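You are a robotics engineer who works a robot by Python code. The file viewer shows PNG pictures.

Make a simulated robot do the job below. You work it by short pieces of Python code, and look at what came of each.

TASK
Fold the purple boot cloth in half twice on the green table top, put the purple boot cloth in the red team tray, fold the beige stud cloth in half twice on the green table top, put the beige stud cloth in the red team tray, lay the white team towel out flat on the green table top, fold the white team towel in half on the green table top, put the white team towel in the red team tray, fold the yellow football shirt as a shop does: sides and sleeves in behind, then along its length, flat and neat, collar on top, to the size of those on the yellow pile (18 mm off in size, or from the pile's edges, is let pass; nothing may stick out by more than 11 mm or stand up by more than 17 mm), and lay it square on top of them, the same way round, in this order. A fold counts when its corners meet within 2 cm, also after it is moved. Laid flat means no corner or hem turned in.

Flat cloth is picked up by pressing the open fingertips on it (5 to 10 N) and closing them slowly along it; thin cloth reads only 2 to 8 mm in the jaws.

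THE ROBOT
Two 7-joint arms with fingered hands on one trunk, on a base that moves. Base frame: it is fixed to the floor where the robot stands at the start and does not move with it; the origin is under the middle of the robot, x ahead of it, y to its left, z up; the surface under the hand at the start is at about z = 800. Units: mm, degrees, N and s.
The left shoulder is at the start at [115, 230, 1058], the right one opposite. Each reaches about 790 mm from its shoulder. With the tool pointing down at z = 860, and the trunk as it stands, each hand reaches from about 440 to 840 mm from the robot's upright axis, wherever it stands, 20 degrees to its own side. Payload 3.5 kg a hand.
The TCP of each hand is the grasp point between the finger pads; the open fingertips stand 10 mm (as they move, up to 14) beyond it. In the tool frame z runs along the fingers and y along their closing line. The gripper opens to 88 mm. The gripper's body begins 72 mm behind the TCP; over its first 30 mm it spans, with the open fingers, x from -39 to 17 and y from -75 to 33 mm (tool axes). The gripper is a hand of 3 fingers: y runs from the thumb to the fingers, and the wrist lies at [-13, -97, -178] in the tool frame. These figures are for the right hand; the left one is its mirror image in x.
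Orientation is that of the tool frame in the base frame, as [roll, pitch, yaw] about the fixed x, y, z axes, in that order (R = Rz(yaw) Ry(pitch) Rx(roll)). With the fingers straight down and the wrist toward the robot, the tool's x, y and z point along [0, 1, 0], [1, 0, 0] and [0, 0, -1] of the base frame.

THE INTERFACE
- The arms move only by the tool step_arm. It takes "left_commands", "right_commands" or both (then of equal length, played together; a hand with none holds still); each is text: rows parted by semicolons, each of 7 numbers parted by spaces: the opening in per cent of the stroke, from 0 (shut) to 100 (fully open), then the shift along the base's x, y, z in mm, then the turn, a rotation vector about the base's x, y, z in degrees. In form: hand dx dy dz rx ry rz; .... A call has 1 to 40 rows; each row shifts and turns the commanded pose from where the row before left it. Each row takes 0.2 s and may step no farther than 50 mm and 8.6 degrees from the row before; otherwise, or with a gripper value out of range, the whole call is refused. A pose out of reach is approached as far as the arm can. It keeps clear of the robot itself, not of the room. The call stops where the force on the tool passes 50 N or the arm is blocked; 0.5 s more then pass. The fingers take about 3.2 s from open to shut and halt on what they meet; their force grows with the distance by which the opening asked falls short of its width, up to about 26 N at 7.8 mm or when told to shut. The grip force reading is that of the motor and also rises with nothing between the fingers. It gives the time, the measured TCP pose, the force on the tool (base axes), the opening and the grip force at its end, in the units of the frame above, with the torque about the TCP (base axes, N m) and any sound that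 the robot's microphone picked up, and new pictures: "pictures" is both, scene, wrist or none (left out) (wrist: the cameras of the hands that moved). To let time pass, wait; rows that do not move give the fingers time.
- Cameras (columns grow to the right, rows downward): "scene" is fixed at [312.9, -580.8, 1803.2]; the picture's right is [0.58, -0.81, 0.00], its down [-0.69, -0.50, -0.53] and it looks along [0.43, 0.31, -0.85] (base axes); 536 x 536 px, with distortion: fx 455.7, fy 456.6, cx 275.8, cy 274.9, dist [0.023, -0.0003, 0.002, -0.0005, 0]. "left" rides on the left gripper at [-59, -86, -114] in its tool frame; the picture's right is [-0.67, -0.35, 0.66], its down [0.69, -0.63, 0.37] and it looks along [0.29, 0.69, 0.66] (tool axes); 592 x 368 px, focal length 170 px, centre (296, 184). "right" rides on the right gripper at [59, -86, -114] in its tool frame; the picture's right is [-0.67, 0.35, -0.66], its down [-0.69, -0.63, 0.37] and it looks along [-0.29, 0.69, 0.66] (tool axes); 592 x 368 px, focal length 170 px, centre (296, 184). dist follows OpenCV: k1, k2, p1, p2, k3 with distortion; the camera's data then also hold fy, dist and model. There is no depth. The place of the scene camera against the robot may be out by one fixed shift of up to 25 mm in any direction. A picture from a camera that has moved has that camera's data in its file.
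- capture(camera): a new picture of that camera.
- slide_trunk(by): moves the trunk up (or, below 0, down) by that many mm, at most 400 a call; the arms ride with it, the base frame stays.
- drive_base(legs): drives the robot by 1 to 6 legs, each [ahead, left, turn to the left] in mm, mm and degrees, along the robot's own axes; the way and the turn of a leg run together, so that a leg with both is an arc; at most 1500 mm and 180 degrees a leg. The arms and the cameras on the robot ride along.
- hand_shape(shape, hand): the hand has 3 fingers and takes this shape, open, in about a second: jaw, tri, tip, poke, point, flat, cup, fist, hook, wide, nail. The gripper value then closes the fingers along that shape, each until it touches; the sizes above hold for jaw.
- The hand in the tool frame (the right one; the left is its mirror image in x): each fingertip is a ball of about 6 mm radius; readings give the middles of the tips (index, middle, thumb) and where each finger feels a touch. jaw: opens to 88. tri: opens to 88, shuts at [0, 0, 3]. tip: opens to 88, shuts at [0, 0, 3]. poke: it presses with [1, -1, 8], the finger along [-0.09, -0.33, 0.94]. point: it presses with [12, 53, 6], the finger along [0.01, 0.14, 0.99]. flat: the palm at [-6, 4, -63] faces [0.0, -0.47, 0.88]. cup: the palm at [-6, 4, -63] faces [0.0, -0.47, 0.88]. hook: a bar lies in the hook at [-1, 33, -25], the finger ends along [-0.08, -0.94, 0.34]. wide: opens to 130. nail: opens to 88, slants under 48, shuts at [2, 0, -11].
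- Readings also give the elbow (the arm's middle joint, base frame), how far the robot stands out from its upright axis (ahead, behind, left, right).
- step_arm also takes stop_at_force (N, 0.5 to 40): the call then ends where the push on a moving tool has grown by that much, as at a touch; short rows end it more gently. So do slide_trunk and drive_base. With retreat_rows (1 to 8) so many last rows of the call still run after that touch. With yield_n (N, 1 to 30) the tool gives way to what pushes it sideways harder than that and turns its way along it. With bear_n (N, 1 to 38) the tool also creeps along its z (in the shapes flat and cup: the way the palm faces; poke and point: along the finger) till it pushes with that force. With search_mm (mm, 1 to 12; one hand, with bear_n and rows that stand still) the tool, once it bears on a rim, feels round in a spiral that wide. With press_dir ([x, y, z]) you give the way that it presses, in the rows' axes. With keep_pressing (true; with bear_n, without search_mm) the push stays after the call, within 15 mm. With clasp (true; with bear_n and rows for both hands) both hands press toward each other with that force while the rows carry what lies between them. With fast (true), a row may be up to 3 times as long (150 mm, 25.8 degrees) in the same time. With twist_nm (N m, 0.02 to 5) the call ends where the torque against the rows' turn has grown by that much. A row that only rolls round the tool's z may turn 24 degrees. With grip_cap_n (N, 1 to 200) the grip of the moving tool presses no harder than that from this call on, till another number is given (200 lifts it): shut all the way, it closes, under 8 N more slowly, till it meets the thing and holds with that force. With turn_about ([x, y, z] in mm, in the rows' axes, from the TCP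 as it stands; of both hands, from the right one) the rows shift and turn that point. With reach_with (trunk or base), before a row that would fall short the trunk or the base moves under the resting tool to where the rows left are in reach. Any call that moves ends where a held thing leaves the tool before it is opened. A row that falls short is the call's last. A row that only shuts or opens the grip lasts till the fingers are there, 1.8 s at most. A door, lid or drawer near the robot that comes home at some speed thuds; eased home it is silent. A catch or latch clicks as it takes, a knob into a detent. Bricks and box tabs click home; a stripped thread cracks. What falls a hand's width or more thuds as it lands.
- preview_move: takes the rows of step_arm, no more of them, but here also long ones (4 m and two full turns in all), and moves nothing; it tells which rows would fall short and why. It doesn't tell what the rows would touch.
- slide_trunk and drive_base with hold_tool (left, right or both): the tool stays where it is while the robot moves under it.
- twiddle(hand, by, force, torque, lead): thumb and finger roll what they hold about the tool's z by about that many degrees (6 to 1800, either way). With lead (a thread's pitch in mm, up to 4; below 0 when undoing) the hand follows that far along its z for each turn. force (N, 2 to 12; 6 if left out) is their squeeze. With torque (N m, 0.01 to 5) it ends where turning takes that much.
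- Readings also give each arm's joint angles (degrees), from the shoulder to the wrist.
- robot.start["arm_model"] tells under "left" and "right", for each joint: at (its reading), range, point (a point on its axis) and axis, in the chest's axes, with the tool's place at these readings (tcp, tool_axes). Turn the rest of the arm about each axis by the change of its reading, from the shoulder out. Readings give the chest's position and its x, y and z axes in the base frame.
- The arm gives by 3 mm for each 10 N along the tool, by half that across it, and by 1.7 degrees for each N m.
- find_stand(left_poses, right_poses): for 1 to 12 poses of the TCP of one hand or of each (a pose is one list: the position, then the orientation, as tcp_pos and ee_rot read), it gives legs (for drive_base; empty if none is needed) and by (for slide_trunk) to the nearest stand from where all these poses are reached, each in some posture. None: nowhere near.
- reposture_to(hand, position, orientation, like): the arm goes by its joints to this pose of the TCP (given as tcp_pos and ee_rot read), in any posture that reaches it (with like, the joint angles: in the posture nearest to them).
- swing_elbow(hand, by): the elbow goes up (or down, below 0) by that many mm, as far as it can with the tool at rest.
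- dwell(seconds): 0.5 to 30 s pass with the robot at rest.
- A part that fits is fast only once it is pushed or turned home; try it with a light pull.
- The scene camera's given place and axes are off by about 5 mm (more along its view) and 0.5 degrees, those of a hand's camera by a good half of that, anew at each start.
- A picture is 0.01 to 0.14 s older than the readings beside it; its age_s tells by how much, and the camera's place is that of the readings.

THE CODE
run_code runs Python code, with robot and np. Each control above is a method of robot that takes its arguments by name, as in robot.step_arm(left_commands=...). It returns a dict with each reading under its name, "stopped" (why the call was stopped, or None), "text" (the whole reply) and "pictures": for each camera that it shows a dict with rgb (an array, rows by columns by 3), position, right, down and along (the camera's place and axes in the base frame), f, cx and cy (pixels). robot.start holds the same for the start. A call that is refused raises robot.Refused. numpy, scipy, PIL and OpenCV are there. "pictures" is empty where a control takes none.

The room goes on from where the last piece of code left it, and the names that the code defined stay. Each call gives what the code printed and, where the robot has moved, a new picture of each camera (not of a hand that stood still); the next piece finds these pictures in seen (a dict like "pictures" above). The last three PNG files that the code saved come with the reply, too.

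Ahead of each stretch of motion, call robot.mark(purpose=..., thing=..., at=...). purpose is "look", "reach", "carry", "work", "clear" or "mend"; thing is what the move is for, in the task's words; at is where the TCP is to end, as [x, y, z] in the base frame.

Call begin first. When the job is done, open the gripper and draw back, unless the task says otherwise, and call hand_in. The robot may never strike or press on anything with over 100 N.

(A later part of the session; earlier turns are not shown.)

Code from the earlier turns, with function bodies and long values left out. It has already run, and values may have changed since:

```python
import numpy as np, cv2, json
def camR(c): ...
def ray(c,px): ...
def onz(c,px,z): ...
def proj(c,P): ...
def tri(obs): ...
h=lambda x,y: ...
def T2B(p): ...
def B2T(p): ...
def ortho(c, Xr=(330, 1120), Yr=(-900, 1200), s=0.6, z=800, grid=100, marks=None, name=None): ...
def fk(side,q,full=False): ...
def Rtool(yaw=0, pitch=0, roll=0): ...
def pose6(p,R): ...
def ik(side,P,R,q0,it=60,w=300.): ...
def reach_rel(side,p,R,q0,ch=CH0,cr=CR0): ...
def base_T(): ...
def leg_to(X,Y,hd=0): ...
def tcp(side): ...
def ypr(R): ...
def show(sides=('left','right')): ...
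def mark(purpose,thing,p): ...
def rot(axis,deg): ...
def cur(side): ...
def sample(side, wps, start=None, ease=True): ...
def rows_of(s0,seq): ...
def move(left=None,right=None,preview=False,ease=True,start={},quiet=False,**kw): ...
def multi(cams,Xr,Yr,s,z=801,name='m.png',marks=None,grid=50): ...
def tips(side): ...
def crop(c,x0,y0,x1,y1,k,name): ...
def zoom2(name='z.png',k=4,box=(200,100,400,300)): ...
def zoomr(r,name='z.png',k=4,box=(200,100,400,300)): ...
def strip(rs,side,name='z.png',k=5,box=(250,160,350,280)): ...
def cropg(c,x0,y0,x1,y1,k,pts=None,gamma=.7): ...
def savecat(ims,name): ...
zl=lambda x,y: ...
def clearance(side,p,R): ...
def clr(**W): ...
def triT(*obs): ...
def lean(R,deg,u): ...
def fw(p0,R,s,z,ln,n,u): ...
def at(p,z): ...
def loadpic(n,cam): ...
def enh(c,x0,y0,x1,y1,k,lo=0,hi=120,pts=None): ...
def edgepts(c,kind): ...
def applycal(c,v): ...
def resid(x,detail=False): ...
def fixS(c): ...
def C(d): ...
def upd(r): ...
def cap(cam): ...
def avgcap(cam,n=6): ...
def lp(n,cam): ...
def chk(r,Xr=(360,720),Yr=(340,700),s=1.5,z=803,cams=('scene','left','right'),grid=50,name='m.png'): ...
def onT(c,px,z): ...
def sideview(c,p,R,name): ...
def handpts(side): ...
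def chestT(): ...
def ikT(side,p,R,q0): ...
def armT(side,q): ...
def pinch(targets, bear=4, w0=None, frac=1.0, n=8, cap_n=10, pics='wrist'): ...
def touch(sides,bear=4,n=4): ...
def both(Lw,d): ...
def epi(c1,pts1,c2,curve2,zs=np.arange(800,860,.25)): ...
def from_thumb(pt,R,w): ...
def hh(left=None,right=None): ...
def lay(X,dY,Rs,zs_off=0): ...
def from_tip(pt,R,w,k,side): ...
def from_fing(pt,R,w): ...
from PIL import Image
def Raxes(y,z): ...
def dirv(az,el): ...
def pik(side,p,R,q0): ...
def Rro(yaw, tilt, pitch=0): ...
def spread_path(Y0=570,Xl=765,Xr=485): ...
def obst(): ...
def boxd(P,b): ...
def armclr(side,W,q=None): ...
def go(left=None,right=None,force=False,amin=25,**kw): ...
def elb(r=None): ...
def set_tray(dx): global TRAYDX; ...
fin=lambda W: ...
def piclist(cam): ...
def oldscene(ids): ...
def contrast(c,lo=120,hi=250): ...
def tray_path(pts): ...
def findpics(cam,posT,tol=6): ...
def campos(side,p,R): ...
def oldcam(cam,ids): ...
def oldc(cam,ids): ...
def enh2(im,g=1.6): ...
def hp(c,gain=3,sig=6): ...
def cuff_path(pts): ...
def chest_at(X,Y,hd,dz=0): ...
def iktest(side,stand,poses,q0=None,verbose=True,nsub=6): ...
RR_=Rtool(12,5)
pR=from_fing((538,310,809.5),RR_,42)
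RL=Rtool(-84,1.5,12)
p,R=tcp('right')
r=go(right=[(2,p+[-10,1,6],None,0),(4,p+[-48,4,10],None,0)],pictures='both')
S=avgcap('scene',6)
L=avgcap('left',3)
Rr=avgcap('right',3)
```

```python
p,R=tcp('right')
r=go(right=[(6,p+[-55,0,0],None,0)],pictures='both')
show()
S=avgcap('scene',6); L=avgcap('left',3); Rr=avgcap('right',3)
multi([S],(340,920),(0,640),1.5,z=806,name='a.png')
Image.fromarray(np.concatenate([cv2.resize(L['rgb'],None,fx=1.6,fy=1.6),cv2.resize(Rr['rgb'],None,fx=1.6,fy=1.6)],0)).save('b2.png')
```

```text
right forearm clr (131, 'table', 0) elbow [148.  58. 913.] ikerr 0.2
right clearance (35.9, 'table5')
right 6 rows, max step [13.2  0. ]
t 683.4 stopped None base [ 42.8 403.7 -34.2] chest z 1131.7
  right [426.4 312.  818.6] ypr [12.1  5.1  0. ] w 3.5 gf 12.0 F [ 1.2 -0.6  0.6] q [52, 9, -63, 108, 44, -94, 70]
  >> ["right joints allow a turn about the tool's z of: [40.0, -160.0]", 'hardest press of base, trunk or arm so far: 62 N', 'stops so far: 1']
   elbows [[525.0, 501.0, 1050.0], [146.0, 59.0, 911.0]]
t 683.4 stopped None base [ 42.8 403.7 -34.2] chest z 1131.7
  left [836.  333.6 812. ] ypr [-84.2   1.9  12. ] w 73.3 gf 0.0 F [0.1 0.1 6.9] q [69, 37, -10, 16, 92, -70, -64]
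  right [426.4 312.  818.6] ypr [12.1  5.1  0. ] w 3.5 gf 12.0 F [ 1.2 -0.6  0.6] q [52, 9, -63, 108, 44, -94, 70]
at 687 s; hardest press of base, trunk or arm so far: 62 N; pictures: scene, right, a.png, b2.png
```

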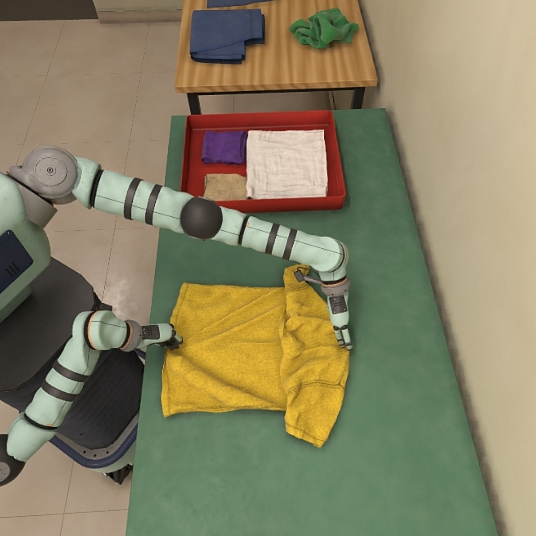

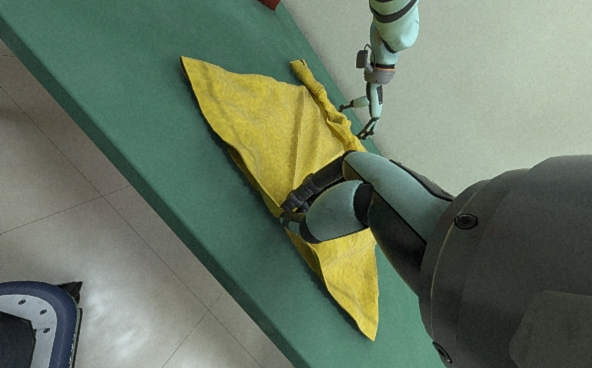

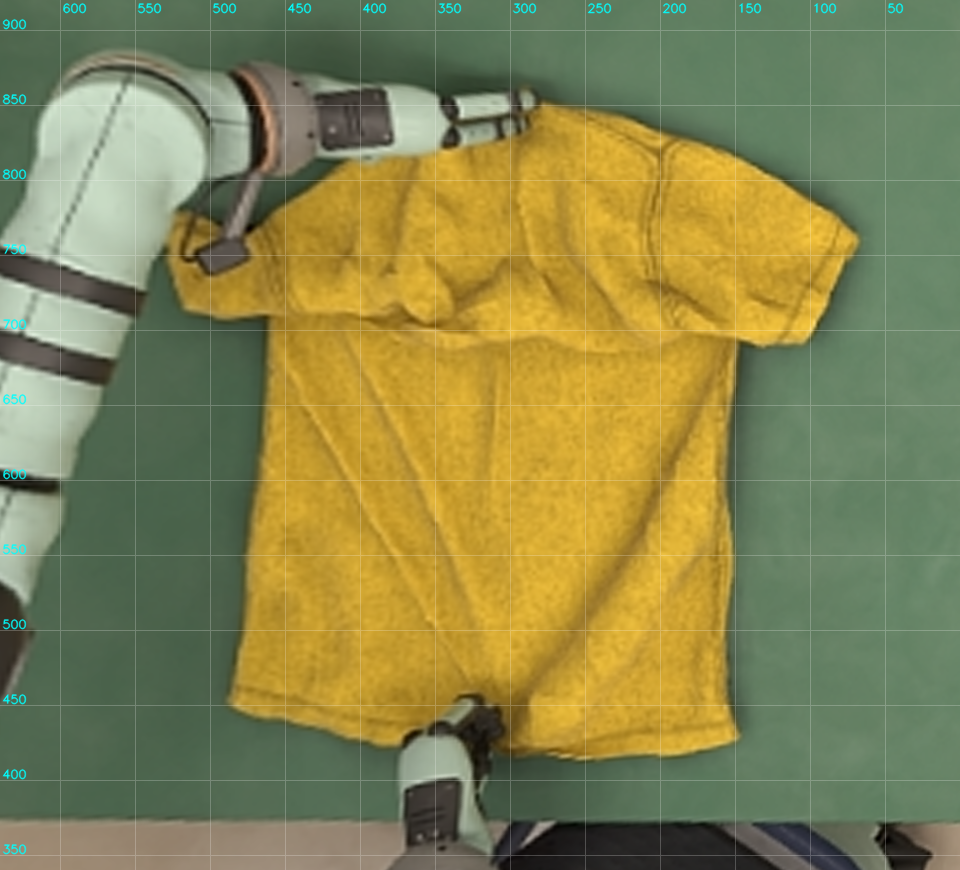

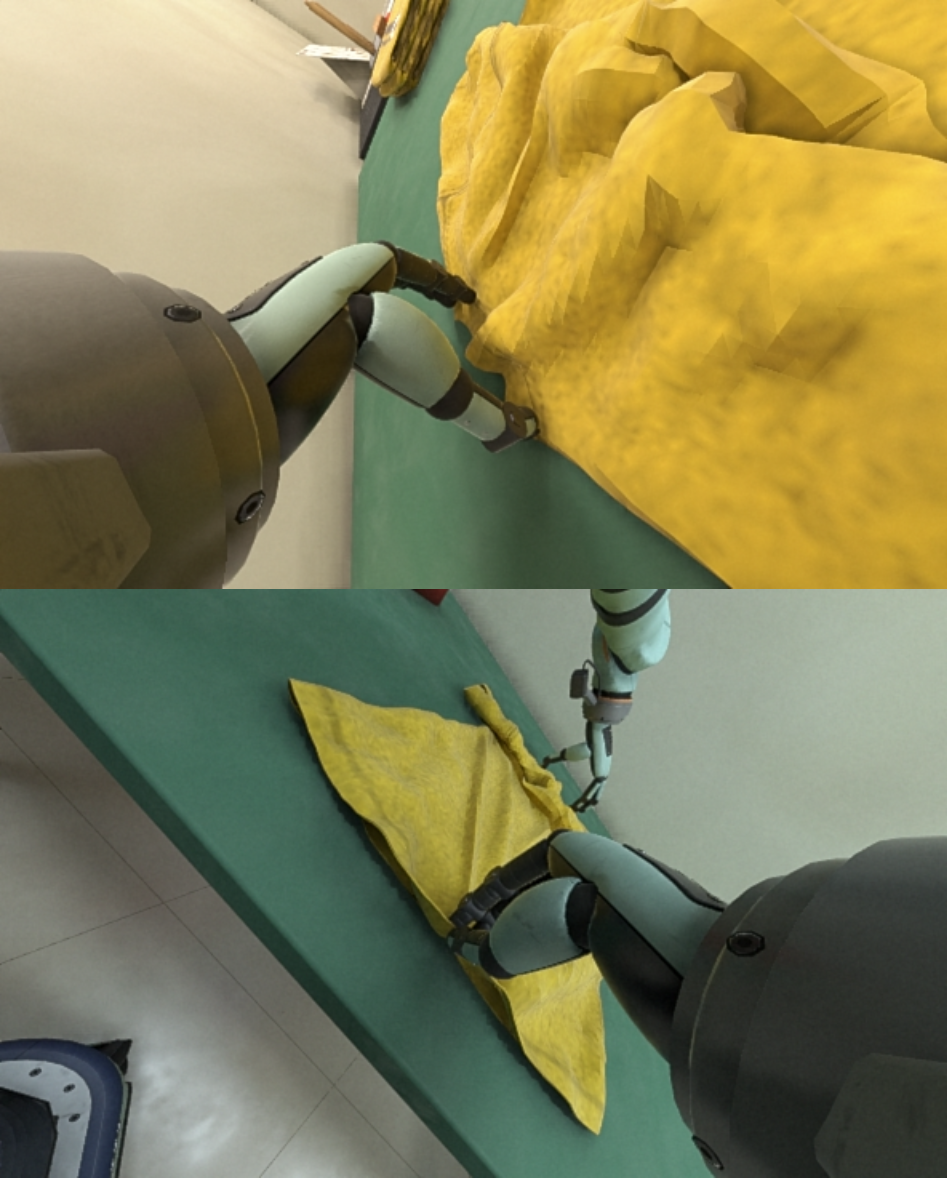

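```python
p,R=tcp('right')
r=go(right=[(5,p+[-30,0,0],None,0)],pictures='both')
show()
S=avgcap('scene',6); L=avgcap('left',3); Rr=avgcap('right',3)
multi([S],(340,920),(0,640),1.5,z=806,name='a.png')
Image.fromarray(np.concatenate([cv2.resize(L['rgb'],None,fx=1.6,fy=1.6),cv2.resize(Rr['rgb'],None,fx=1.6,fy=1.6)],0)).save('b2.png')
```

```text
right forearm clr (143, 'table', 0) elbow [129.  54. 901.] ikerr 0.1
right clearance (35.5, 'table5')
right 5 rows, max step [8.9 0. ]
t 691.0 stopped None base [ 42.8 403.6 -34.2] chest z 1131.3
  right [396.7 312.1 819.2] ypr [12.2  5.1  0. ] w 3.5 gf 12.2 F [0.  0.  2.2] q [49, 12, -65, 115, 44, -98, 73]
  >> ["right joints allow a turn about the tool's z of: [40.0, -290.0]", 'hardest press of base, trunk or arm so far: 62 N', 'stops so far: 1']
   elbows [[526.0, 503.0, 1048.0], [131.0, 52.0, 902.0]]
t 691.0 stopped None base [ 42.8 403.6 -34.2] chest z 1131.3
  left [835.9 333.7 812. ] ypr [-84.2   2.   12. ] w 73.3 gf 0.1 F [ 0.1 -0.2  7. ] q [69, 38, -10, 17, 92, -71, -63]
  right [396.7 312.1 819.2] ypr [12.2  5.1  0. ] w 3.5 gf 12.2 F [0.  0.  2.2] q [49, 12, -65, 115, 44, -98, 73]
at 695 s; hardest press of base, trunk or arm so far: 62 N; pictures: scene, right, a.png, b2.png
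```

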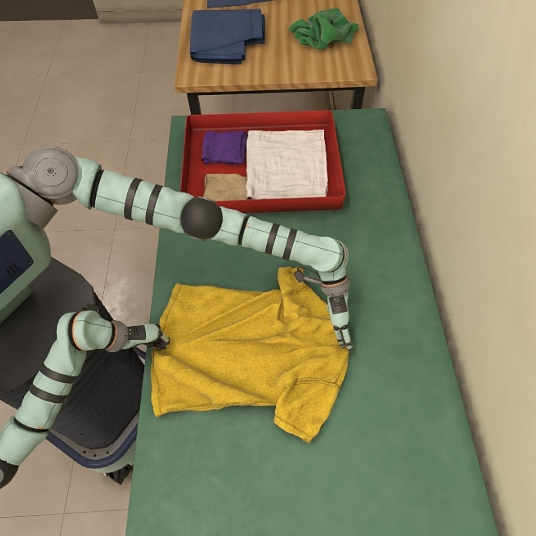

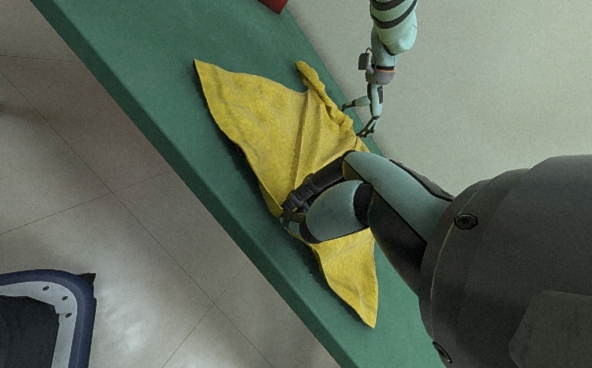

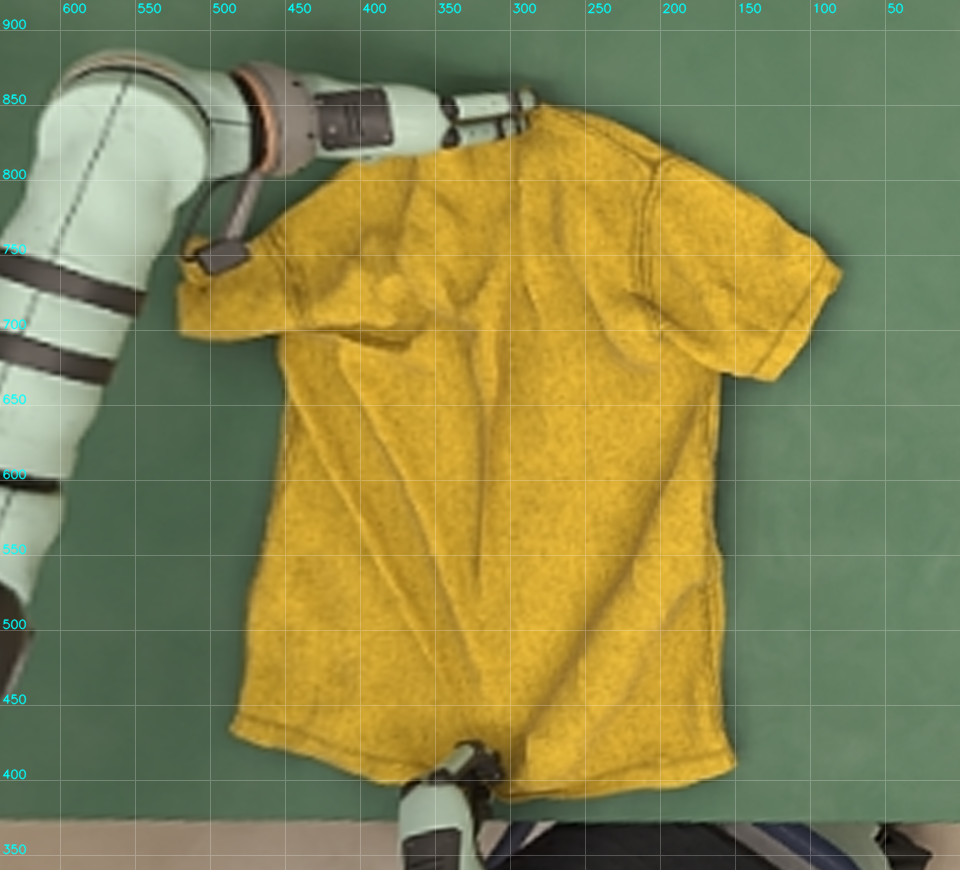

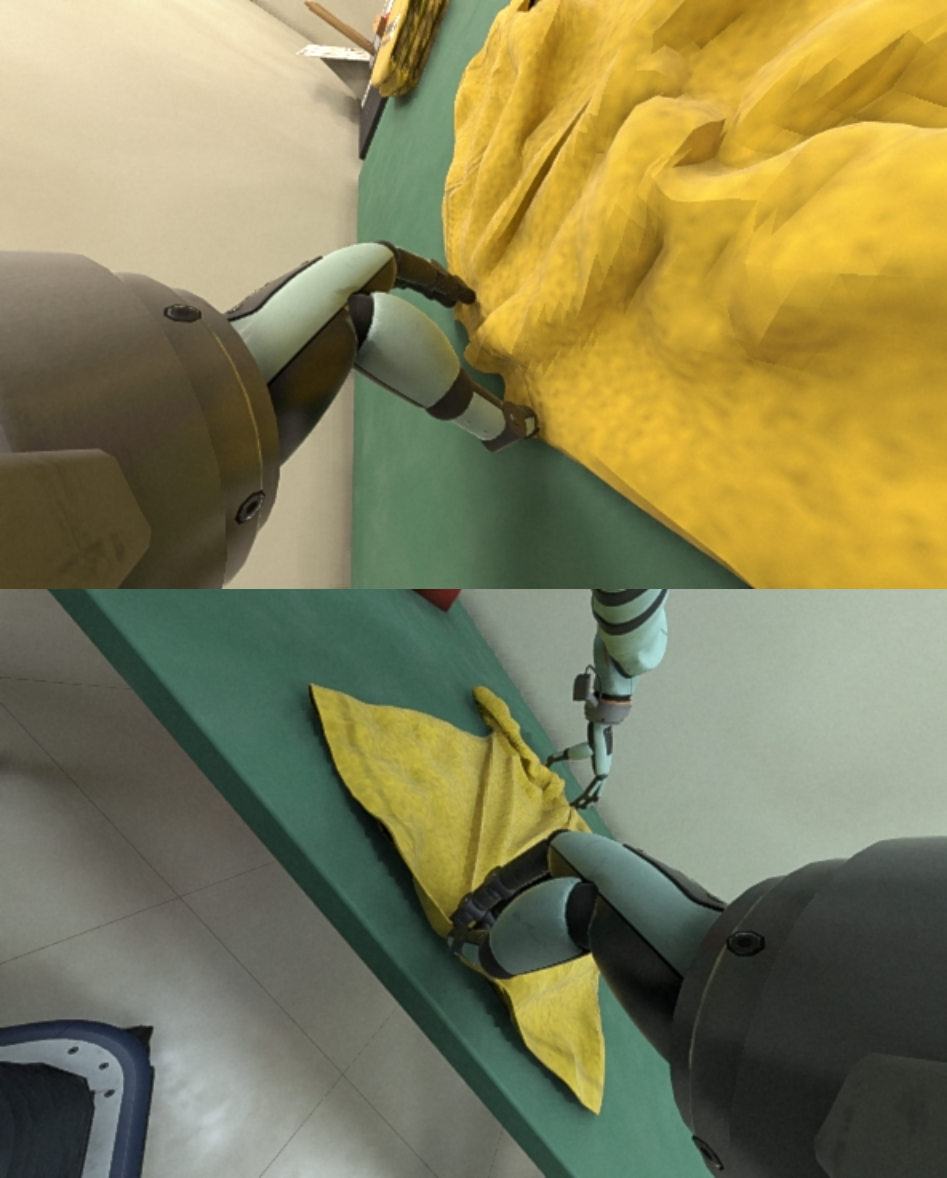

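```python
mark('clear','yellow football shirt',(770,520,900))
p,R=tcp('right'); pl,Rl=tcp('left')
WL=[(3,pl+[-4,2,30],None,(75,60)),(7,[765,520,905],Rtool(-50,14,0),45)]
WR=[(4,p+[6,0,-3],None,(0,30)),(2,p+[8,0,25],None,40),(6,[570,190,900],Rtool(20,8),45)]
r=go(left=WL,right=WR)
mark('reach','yellow football shirt',(770,140,830))
r=robot.drive_base(legs=[leg_to(80,320,0)],hold_tool='both'); upd(r); show(); elb(r)
S=avgcap('scene',8); L=avgcap('left',4); Rr=avgcap('right',4)
multi([S],(340,920),(0,640),1.5,z=806,name='a.png')
Image.fromarray(np.concatenate([cv2.resize(L['rgb'],None,fx=1.8,fy=1.8),cv2.resize(Rr['rgb'],None,fx=1.8,fy=1.8)],0)).save('b2.png')
```

```text
left forearm clr (89, 'tray', 7) elbow [433. 754. 996.] ikerr 0.7
right forearm clr (149, 'table', 3) elbow [ 204.   23. 1002.] ikerr 0.7
left clearance (32.7, 'table5')
right clearance (33.1, 'table5')
left 10 rows, max step [42.8  5.2]
right 12 rows, max step [50.7  1.4]
Traceback (most recent call last):
  File "code286", line 6, in <module>
    r=go(left=WL,right=WR)
  File "code196", line 25, in go
    r=_go0(left=left,right=right,force=force,**kw); elb(r); return r
  File "code27", line 25, in go
    return move(left=left,right=right,**kw)
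  File "code7", line 45, in move
    r=upd(robot.step_arm(**args,**kw))
          ~~~~~~~~~~~~~~^^^^^^^^^^^^^
Refused: row 9 steps farther than a row can; nothing moved
at 696 s; hardest press of base, trunk or arm so far: 62 N; pictures: scene
```

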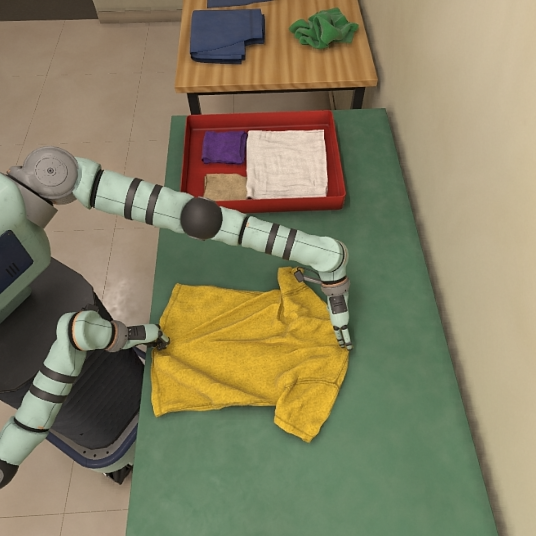

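```python
WL=[(4,pl+[-4,2,30],None,(75,60)),(9,[765,520,905],Rtool(-50,14,0),45)]
WR=[(4,p+[6,0,-3],None,(0,30)),(2,p+[8,0,25],None,40),(7,[570,190,900],Rtool(20,8),45)]
r=go(left=WL,right=WR)
mark('reach','yellow football shirt',(770,140,830))
r=robot.drive_base(legs=[leg_to(80,320,0)],hold_tool='both'); upd(r); show(); elb(r)
S=avgcap('scene',8); L=avgcap('left',4); Rr=avgcap('right',4)
multi([S],(340,920),(0,640),1.5,z=806,name='a.png')
Image.fromarray(np.concatenate([cv2.resize(L['rgb'],None,fx=1.8,fy=1.8),cv2.resize(Rr['rgb'],None,fx=1.8,fy=1.8)],0)).save('b2.png')
```

```text
left forearm clr (89, 'tray', 9) elbow [433. 754. 995.] ikerr 0.9
right forearm clr (149, 'table', 3) elbow [ 204.   23. 1001.] ikerr 0.8
left clearance (30.3, 'table5')
right clearance (33.1, 'table5')
left 13 rows, max step [33.4  4.1]
right 13 rows, max step [44.4  1.2]
t 701.9 stopped None base [ 42.8 403.6 -34.2] chest z 1131.2
  left [764.6 520.9 901.9] ypr [-49.8  13.4  -0.2] w 44.9 gf 0.2 F [ 1.5 -0.5  1. ] q [14, 63, 12, 88, 97, -67, -4]
  right [570.1 190.5 898.7] ypr [19.7  8.1  0.1] w 42.9 gf 0.0 F [-0.3 -0.2  1.5] q [70, 14, -46, 79, 67, -73, 30]
  >> ["left joints allow a turn about the tool's z of: [100.0, -120.0]", "right joints allow a turn about the tool's z of: [90.0, -60.0]", 'hardest press of base, trunk or arm so far: 62 N', 'stops so far: 1']
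   elbows [[430.0, 754.0, 997.0], [202.0, 22.0, 997.0]]
t 707.6 stopped None base [ 74.4 319.2  -0.4] chest z 1131.2
  left [763.9 518.6 902. ] ypr [-49.6  13.4   0. ] w 44.9 gf 0.1 F [ 0.1 -0.3  0.7] q [60, 36, -17, 60, 96, -75, -19]
  right [568.9 188.6 898.9] ypr [19.7  8.2  0.2] w 42.9 gf 0.1 F [0.2 0.3 1.5] q [43, 46, -34, 126, 61, -96, 73]
   elbows [[403.0, 674.0, 1004.0], [327.0, -102.0, 964.0]]
at 708 s; hardest press of base, trunk or arm so far: 62 N; pictures: scene, right, left, a.png, b2.png
```

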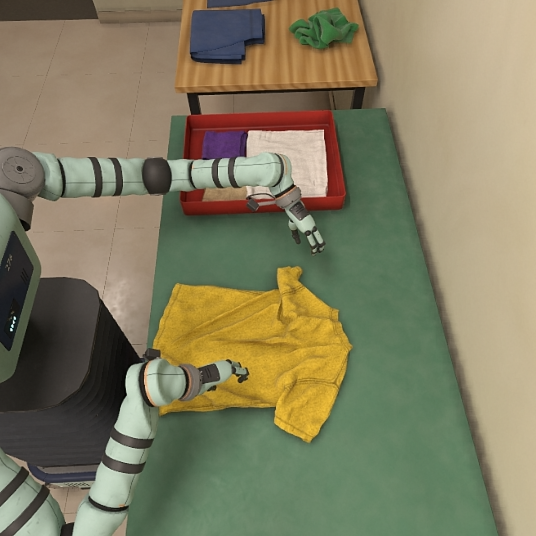

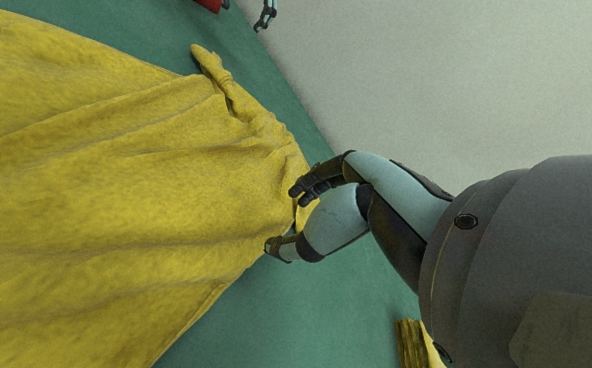

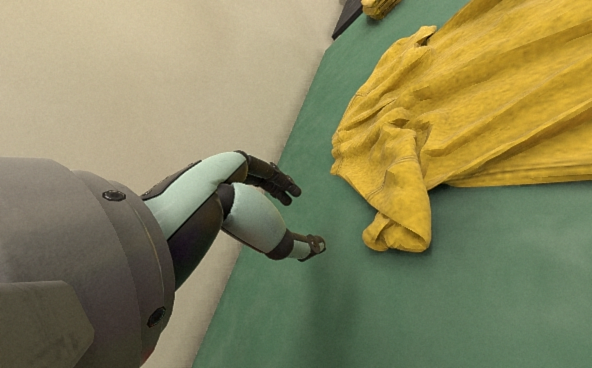

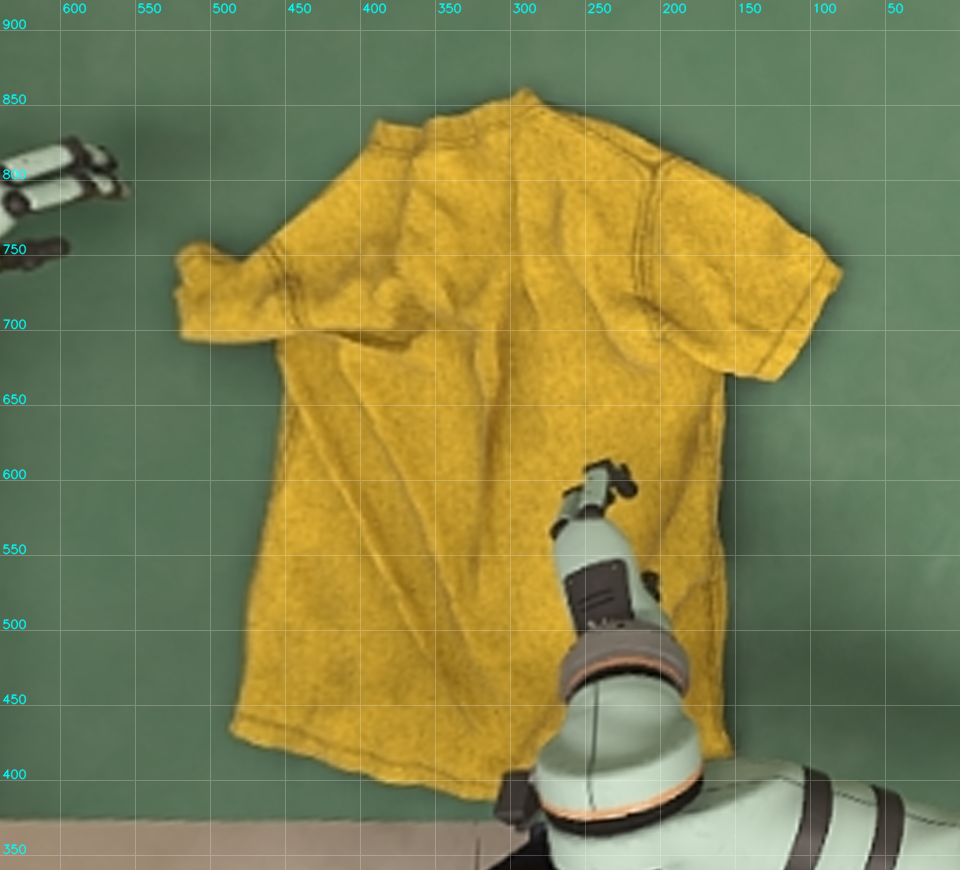

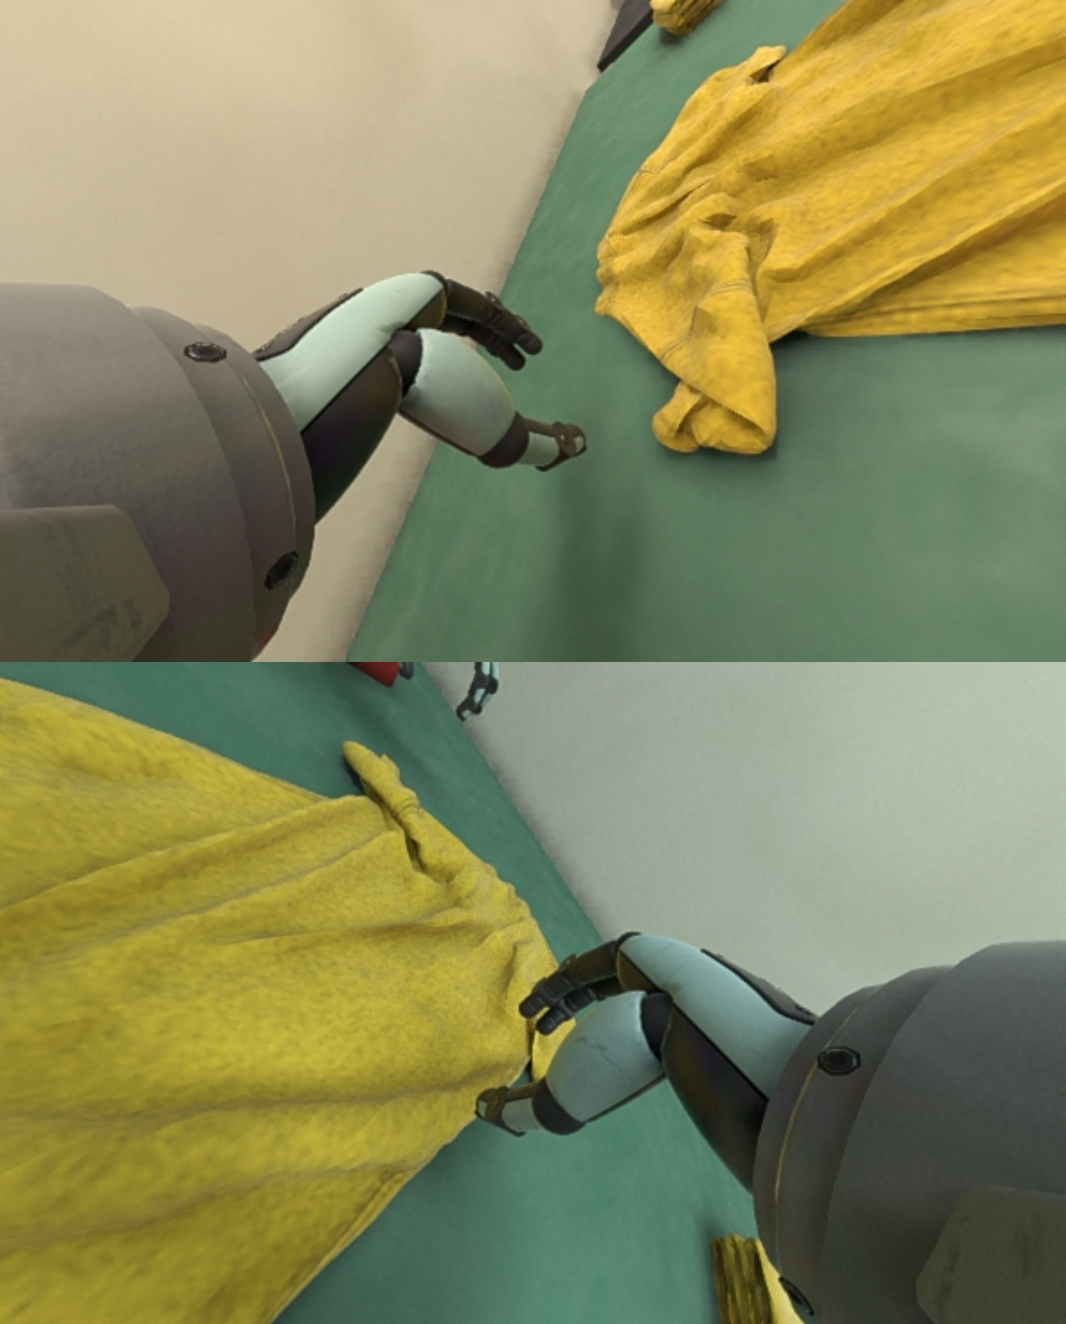

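```python
L=avgcap('left',10)
savecat([cropg(L,320,90,470,270,6,gamma=1.0)],'a.png')
for px in [(365,238),(385,251),(425,250),(430,200),(375,205),(363,198),(335,172),(412,160),(378,215)]:
    print(px,onT(L,px,808),onT(L,px,820))
```

```text
(365, 238) [[755.7 506.9 808. ]] [[748.6 510.6 820. ]]
(385, 251) [[732.7 518.8 808. ]] [[727.1 521.8 820. ]]
(425, 250) [[698.8 514.1 808. ]] [[695.4 517.4 820. ]]
(430, 200) [[692.7 465.5 808. ]] [[689.8 472.  820. ]]
(375, 205) [[747.5 465.6 808. ]] [[740.9 472.1 820. ]]
(363, 198) [[764.7 453.7 808. ]] [[757.  460.9 820. ]]
(335, 172) [[824.6 394.2 808. ]] [[812.9 405.4 820. ]]
(412, 160) [[707.4 410.2 808. ]] [[703.5 420.3 820. ]]
(378, 215) [[742.8 479.  808. ]] [[736.6 484.6 820. ]]
at 708 s; hardest press of base, trunk or arm so far: 62 N; pictures: a.png
```

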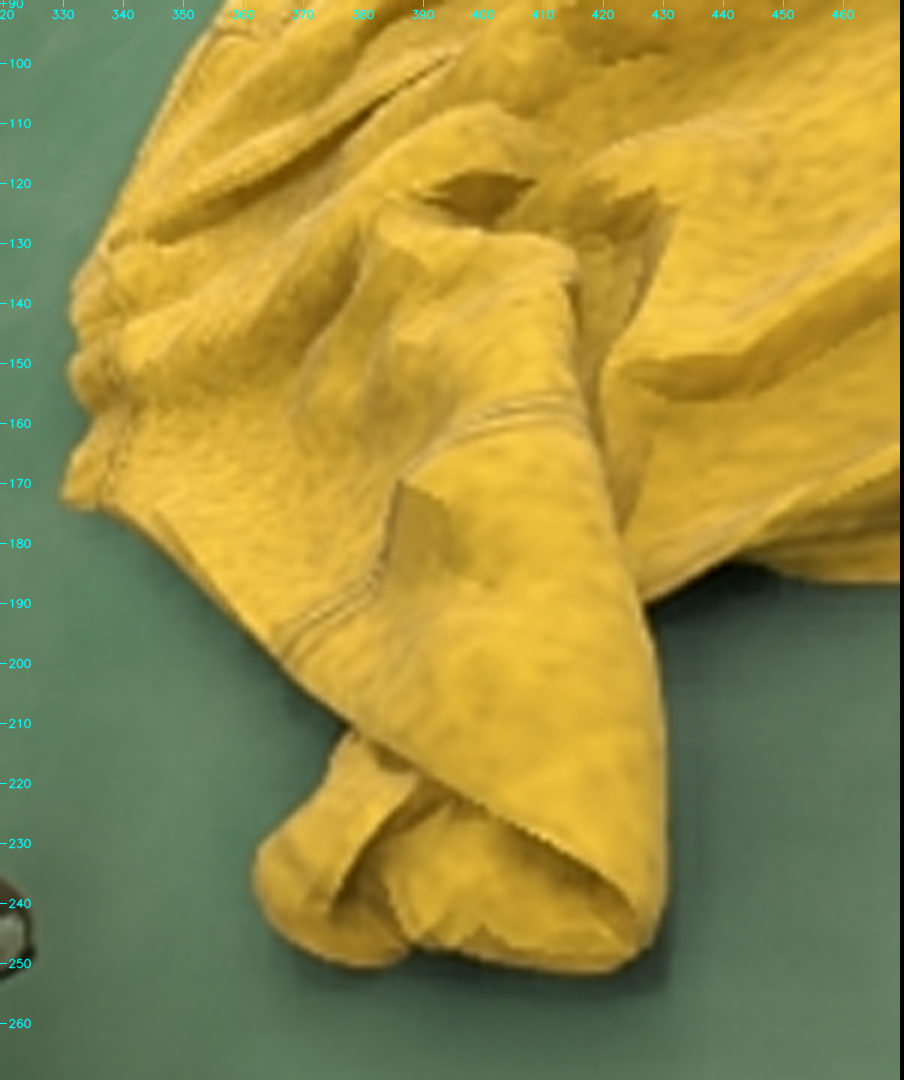

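```python
ids=piclist('scene'); print(len(ids),ids[-5:])
ims=[];last=None;sel=[]
for i in ids[::-1]:
    im=np.array(Image.open('pics/%03d_scene.png'%i).convert('RGB'))
    sm=cv2.GaussianBlur(im,(9,9),0).astype(int)
    if last is None or (np.abs(sm-last).max(2)>25).sum()>600: sel.append(i)
    last=sm
    if len(sel)>=40: break
print(sel)
sel=sel[::-1][:30]
tiles=[]
for i in sel:
    im=np.array(Image.open('pics/%03d_scene.png'%i).convert('RGB'))[130:536,20:450]
    im=cv2.resize(im,(300,283)).copy(); cv2.putText(im,str(i),(4,16),0,.55,(255,255,255),1,cv2.LINE_AA); tiles.append(im)
Image.fromarray(np.concatenate([np.concatenate(tiles[k*6:k*6+6],1) for k in range(5)],0)).save('a.png')
```

```text
849 [2341, 2342, 2343, 2344, 2353]
[2353, 2333, 2315, 2300, 2285, 2277, 2275, 2264, 2233, 2202, 2179, 2155, 2153, 2145, 2112, 2103, 2102, 2100, 2092, 2071, 2046, 2023, 2002, 2000, 1998, 1997, 1984, 1970, 1955, 1954, 1953, 1952, 1951, 1950, 1948, 1939, 1917, 1916, 1894, 1873]
at 708 s; hardest press of base, trunk or arm so far: 62 N; pictures: a.png
```

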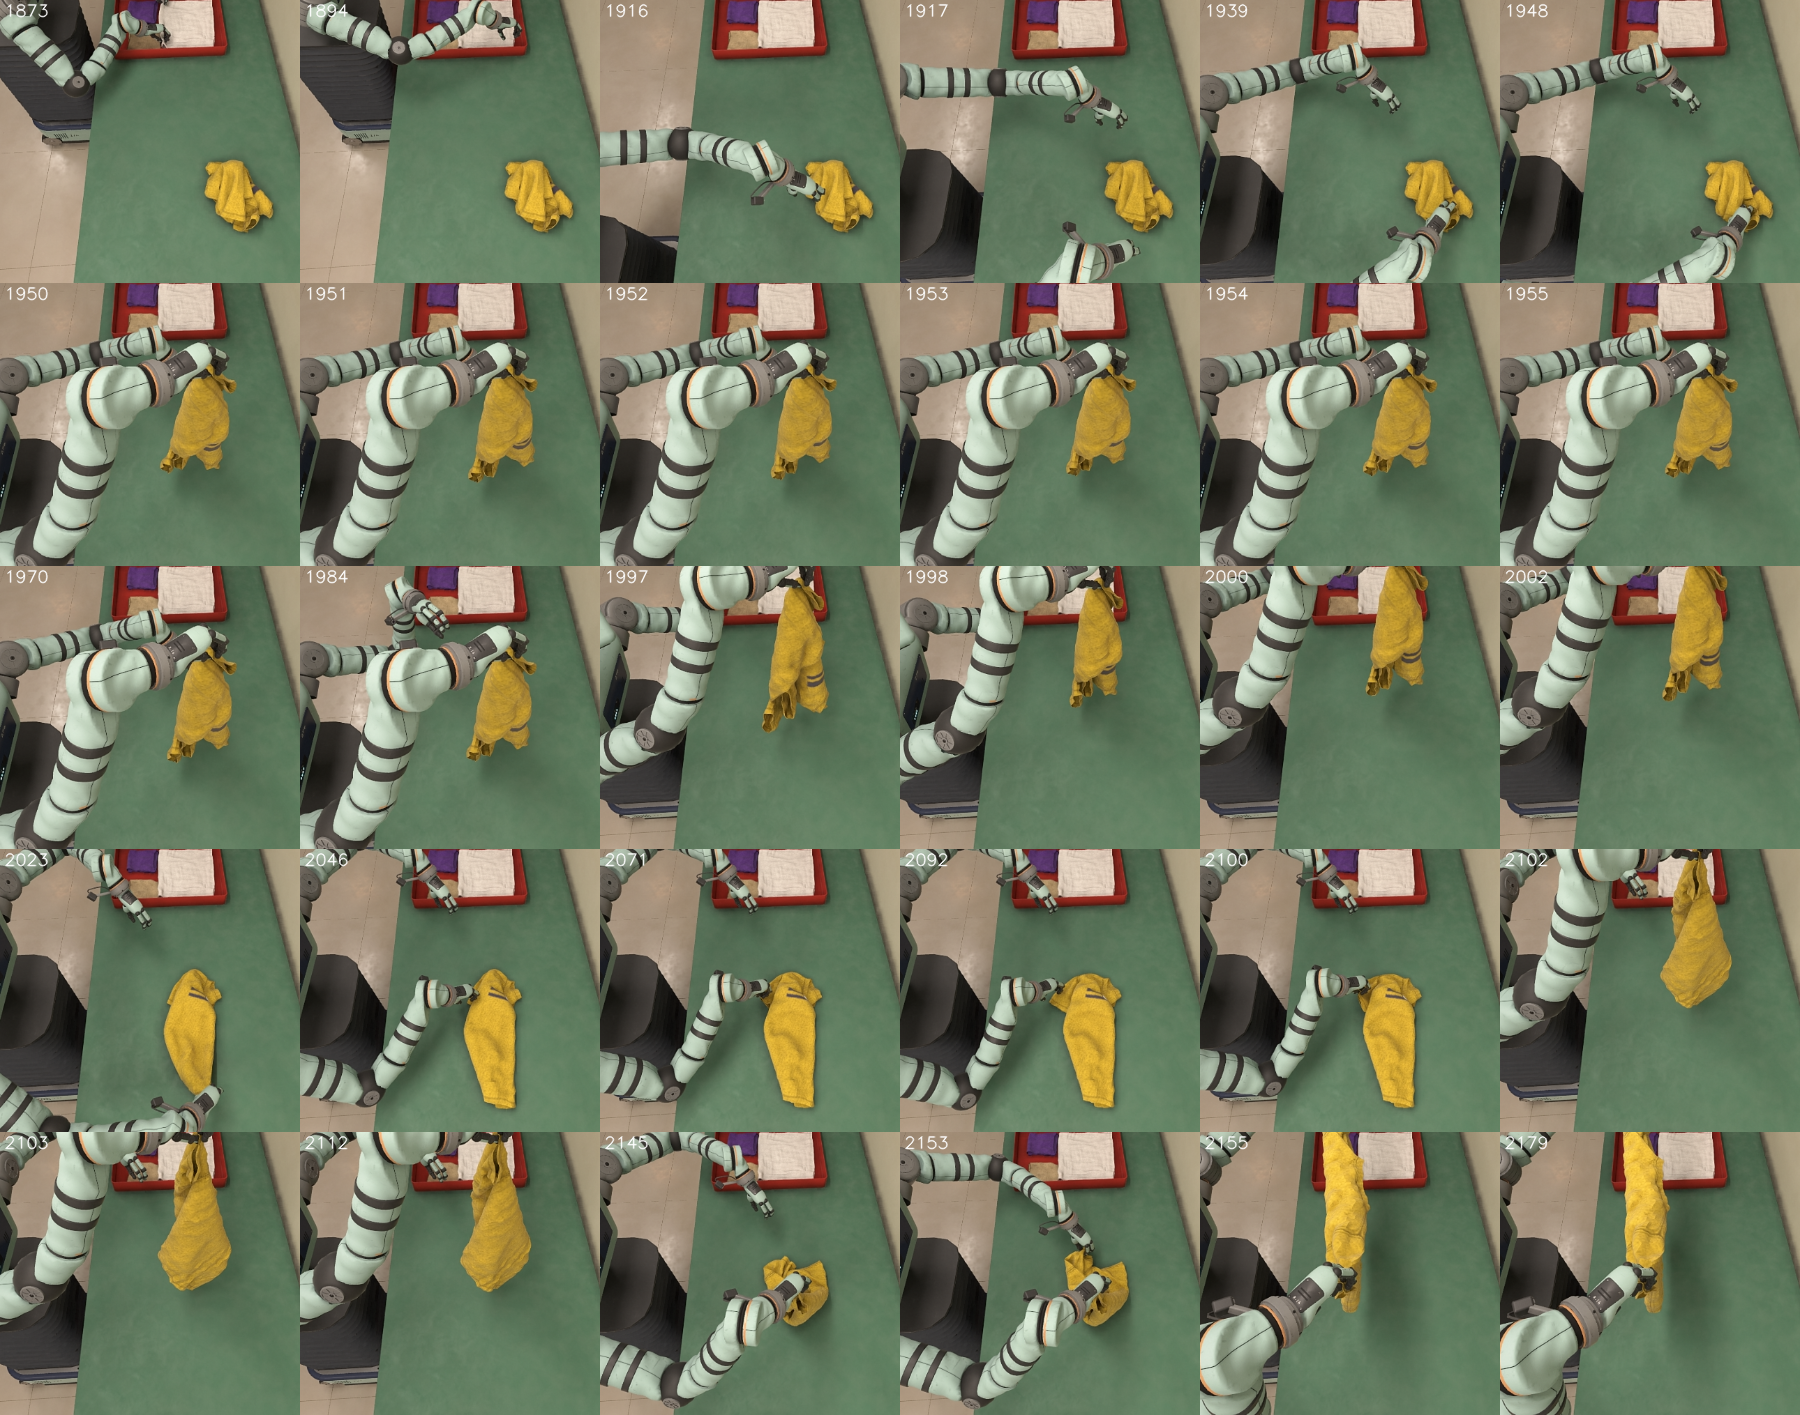

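```python
RL=Rtool(33,5); RR_=Rtool(3,7)
pL=from_thumb((756,423,810),RL,38); pR=from_thumb((779,212,810),RR_,40)
print(pL,pR)
WL=[(8,pL+[-5,12,55],Rtool(10,8),38),(5,at(pL,832),RL,38)]
WR=[(8,pR+[-40,-5,55],Rtool(8,8),40),(5,at(pR,826),RR_,40)]
hh(WL,WR)
for s,W in (('left',WL),('right',WR)): print(armclr(s,W))
WL2=WL+[(3,pL,RL,38)];WR2=WR+[(3,pR,RR_,40)]
hh(WL2,WR2)
_=move(left=WL2,right=WR2,preview=True)
```

```text
[776.68231345 436.4312514  814.96823872] [804.43006693 213.33273333 815.94773215]
hand-hand (25.4, 12)
((92, 'tray', 3), array([425., 526., 995.]), array([ 69.,   9., -28.,  47.,  25., -94.,  96.]), 1.0)
((117, 'table', 2), array([ 431.,   66., 1009.]), array([ 70.,  19., -41.,  47.,  43., -61.,  53.]), 1.0)
hand-hand (24.8, 15)
left 16 rows, max step [13.3  7.5]
right 16 rows, max step [34.3  1.5]
every row is in reach
left fingertips at the last pose, as now bent (base frame): [[851.0, -349.0, 814.0], [856.0, -336.0, 814.0], [798.0, -326.0, 810.0]]
right fingertips at the last pose, as now bent (base frame): [[691.0, -514.0, 817.0], [680.0, -524.0, 817.0], [650.0, -475.0, 811.0]]
at 708 s; hardest press of base, trunk or arm so far: 62 N; pictures: scene
```

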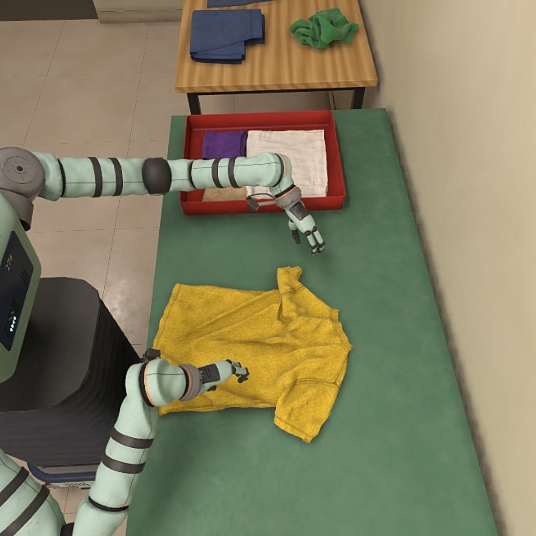

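```python
RR_=Rtool(3,4); pR=from_thumb((779,212,810),RR_,40)
mark('reach','yellow football shirt',pR)
WL=[(8,pL+[-5,12,55],Rtool(10,8),38),(5,at(pL,830),RL,38)]
WR=[(8,pR+[-40,-5,55],Rtool(8,8),40),(5,at(pR,824),RR_,40)]
r=go(left=WL,right=WR)
L=avgcap('left',4); Rr=avgcap('right',4)
tl,tr=tips('left'),tips('right'); print(tl.round(1),tr.round(1))
savecat([cropg(L,220,110,420,310,4,pts=[at(t,806) for t in tl]),cropg(Rr,180,110,380,310,4,pts=[at(t,806) for t in tr])],'a.png')
```

```text
left forearm clr (92, 'tray', 3) elbow [425. 526. 994.] ikerr 0.1
right forearm clr (117, 'table', 2) elbow [ 435.   76. 1018.] ikerr 0.6
left clearance (46.9, 'table5')
right clearance (40.3, 'table5')
left 13 rows, max step [13.3  7.5]
right 13 rows, max step [34.4  1.5]
t 711.3 stopped None base [ 74.4 319.2  -0.5] chest z 1131.2
  left [776.6 437.7 829.4] ypr [33.1  5.1 -0.1] w 37.8 gf 0.1 F [0.6 0.6 0.7] q [67, 9, -26, 50, 24, -95, 95]
  right [805.9 214.5 824.6] ypr [3.  3.9 0.1] w 39.8 gf 0.0 F [ 0.8 -0.9  0.9] q [72, 18, -40, 44, 46, -63, 51]
  >> ["left joints allow a turn about the tool's z of: [90.0, -20.0]", "right joints allow a turn about the tool's z of: [30.0, -30.0]", 'hardest press of base, trunk or arm so far: 62 N', 'stops so far: 1']
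   elbows [[420.0, 527.0, 988.0], [433.0, 74.0, 1017.0]]
[[800.6 447.1 827.9]
 [792.2 458.6 828.4]
 [754.7 423.6 824.7]] [[832.1 220.6 822.9]
 [832.5 206.3 822.9]
 [780.2 212.8 820.8]]
at 711 s; hardest press of base, trunk or arm so far: 62 N; pictures: scene, right, left, a.png
```

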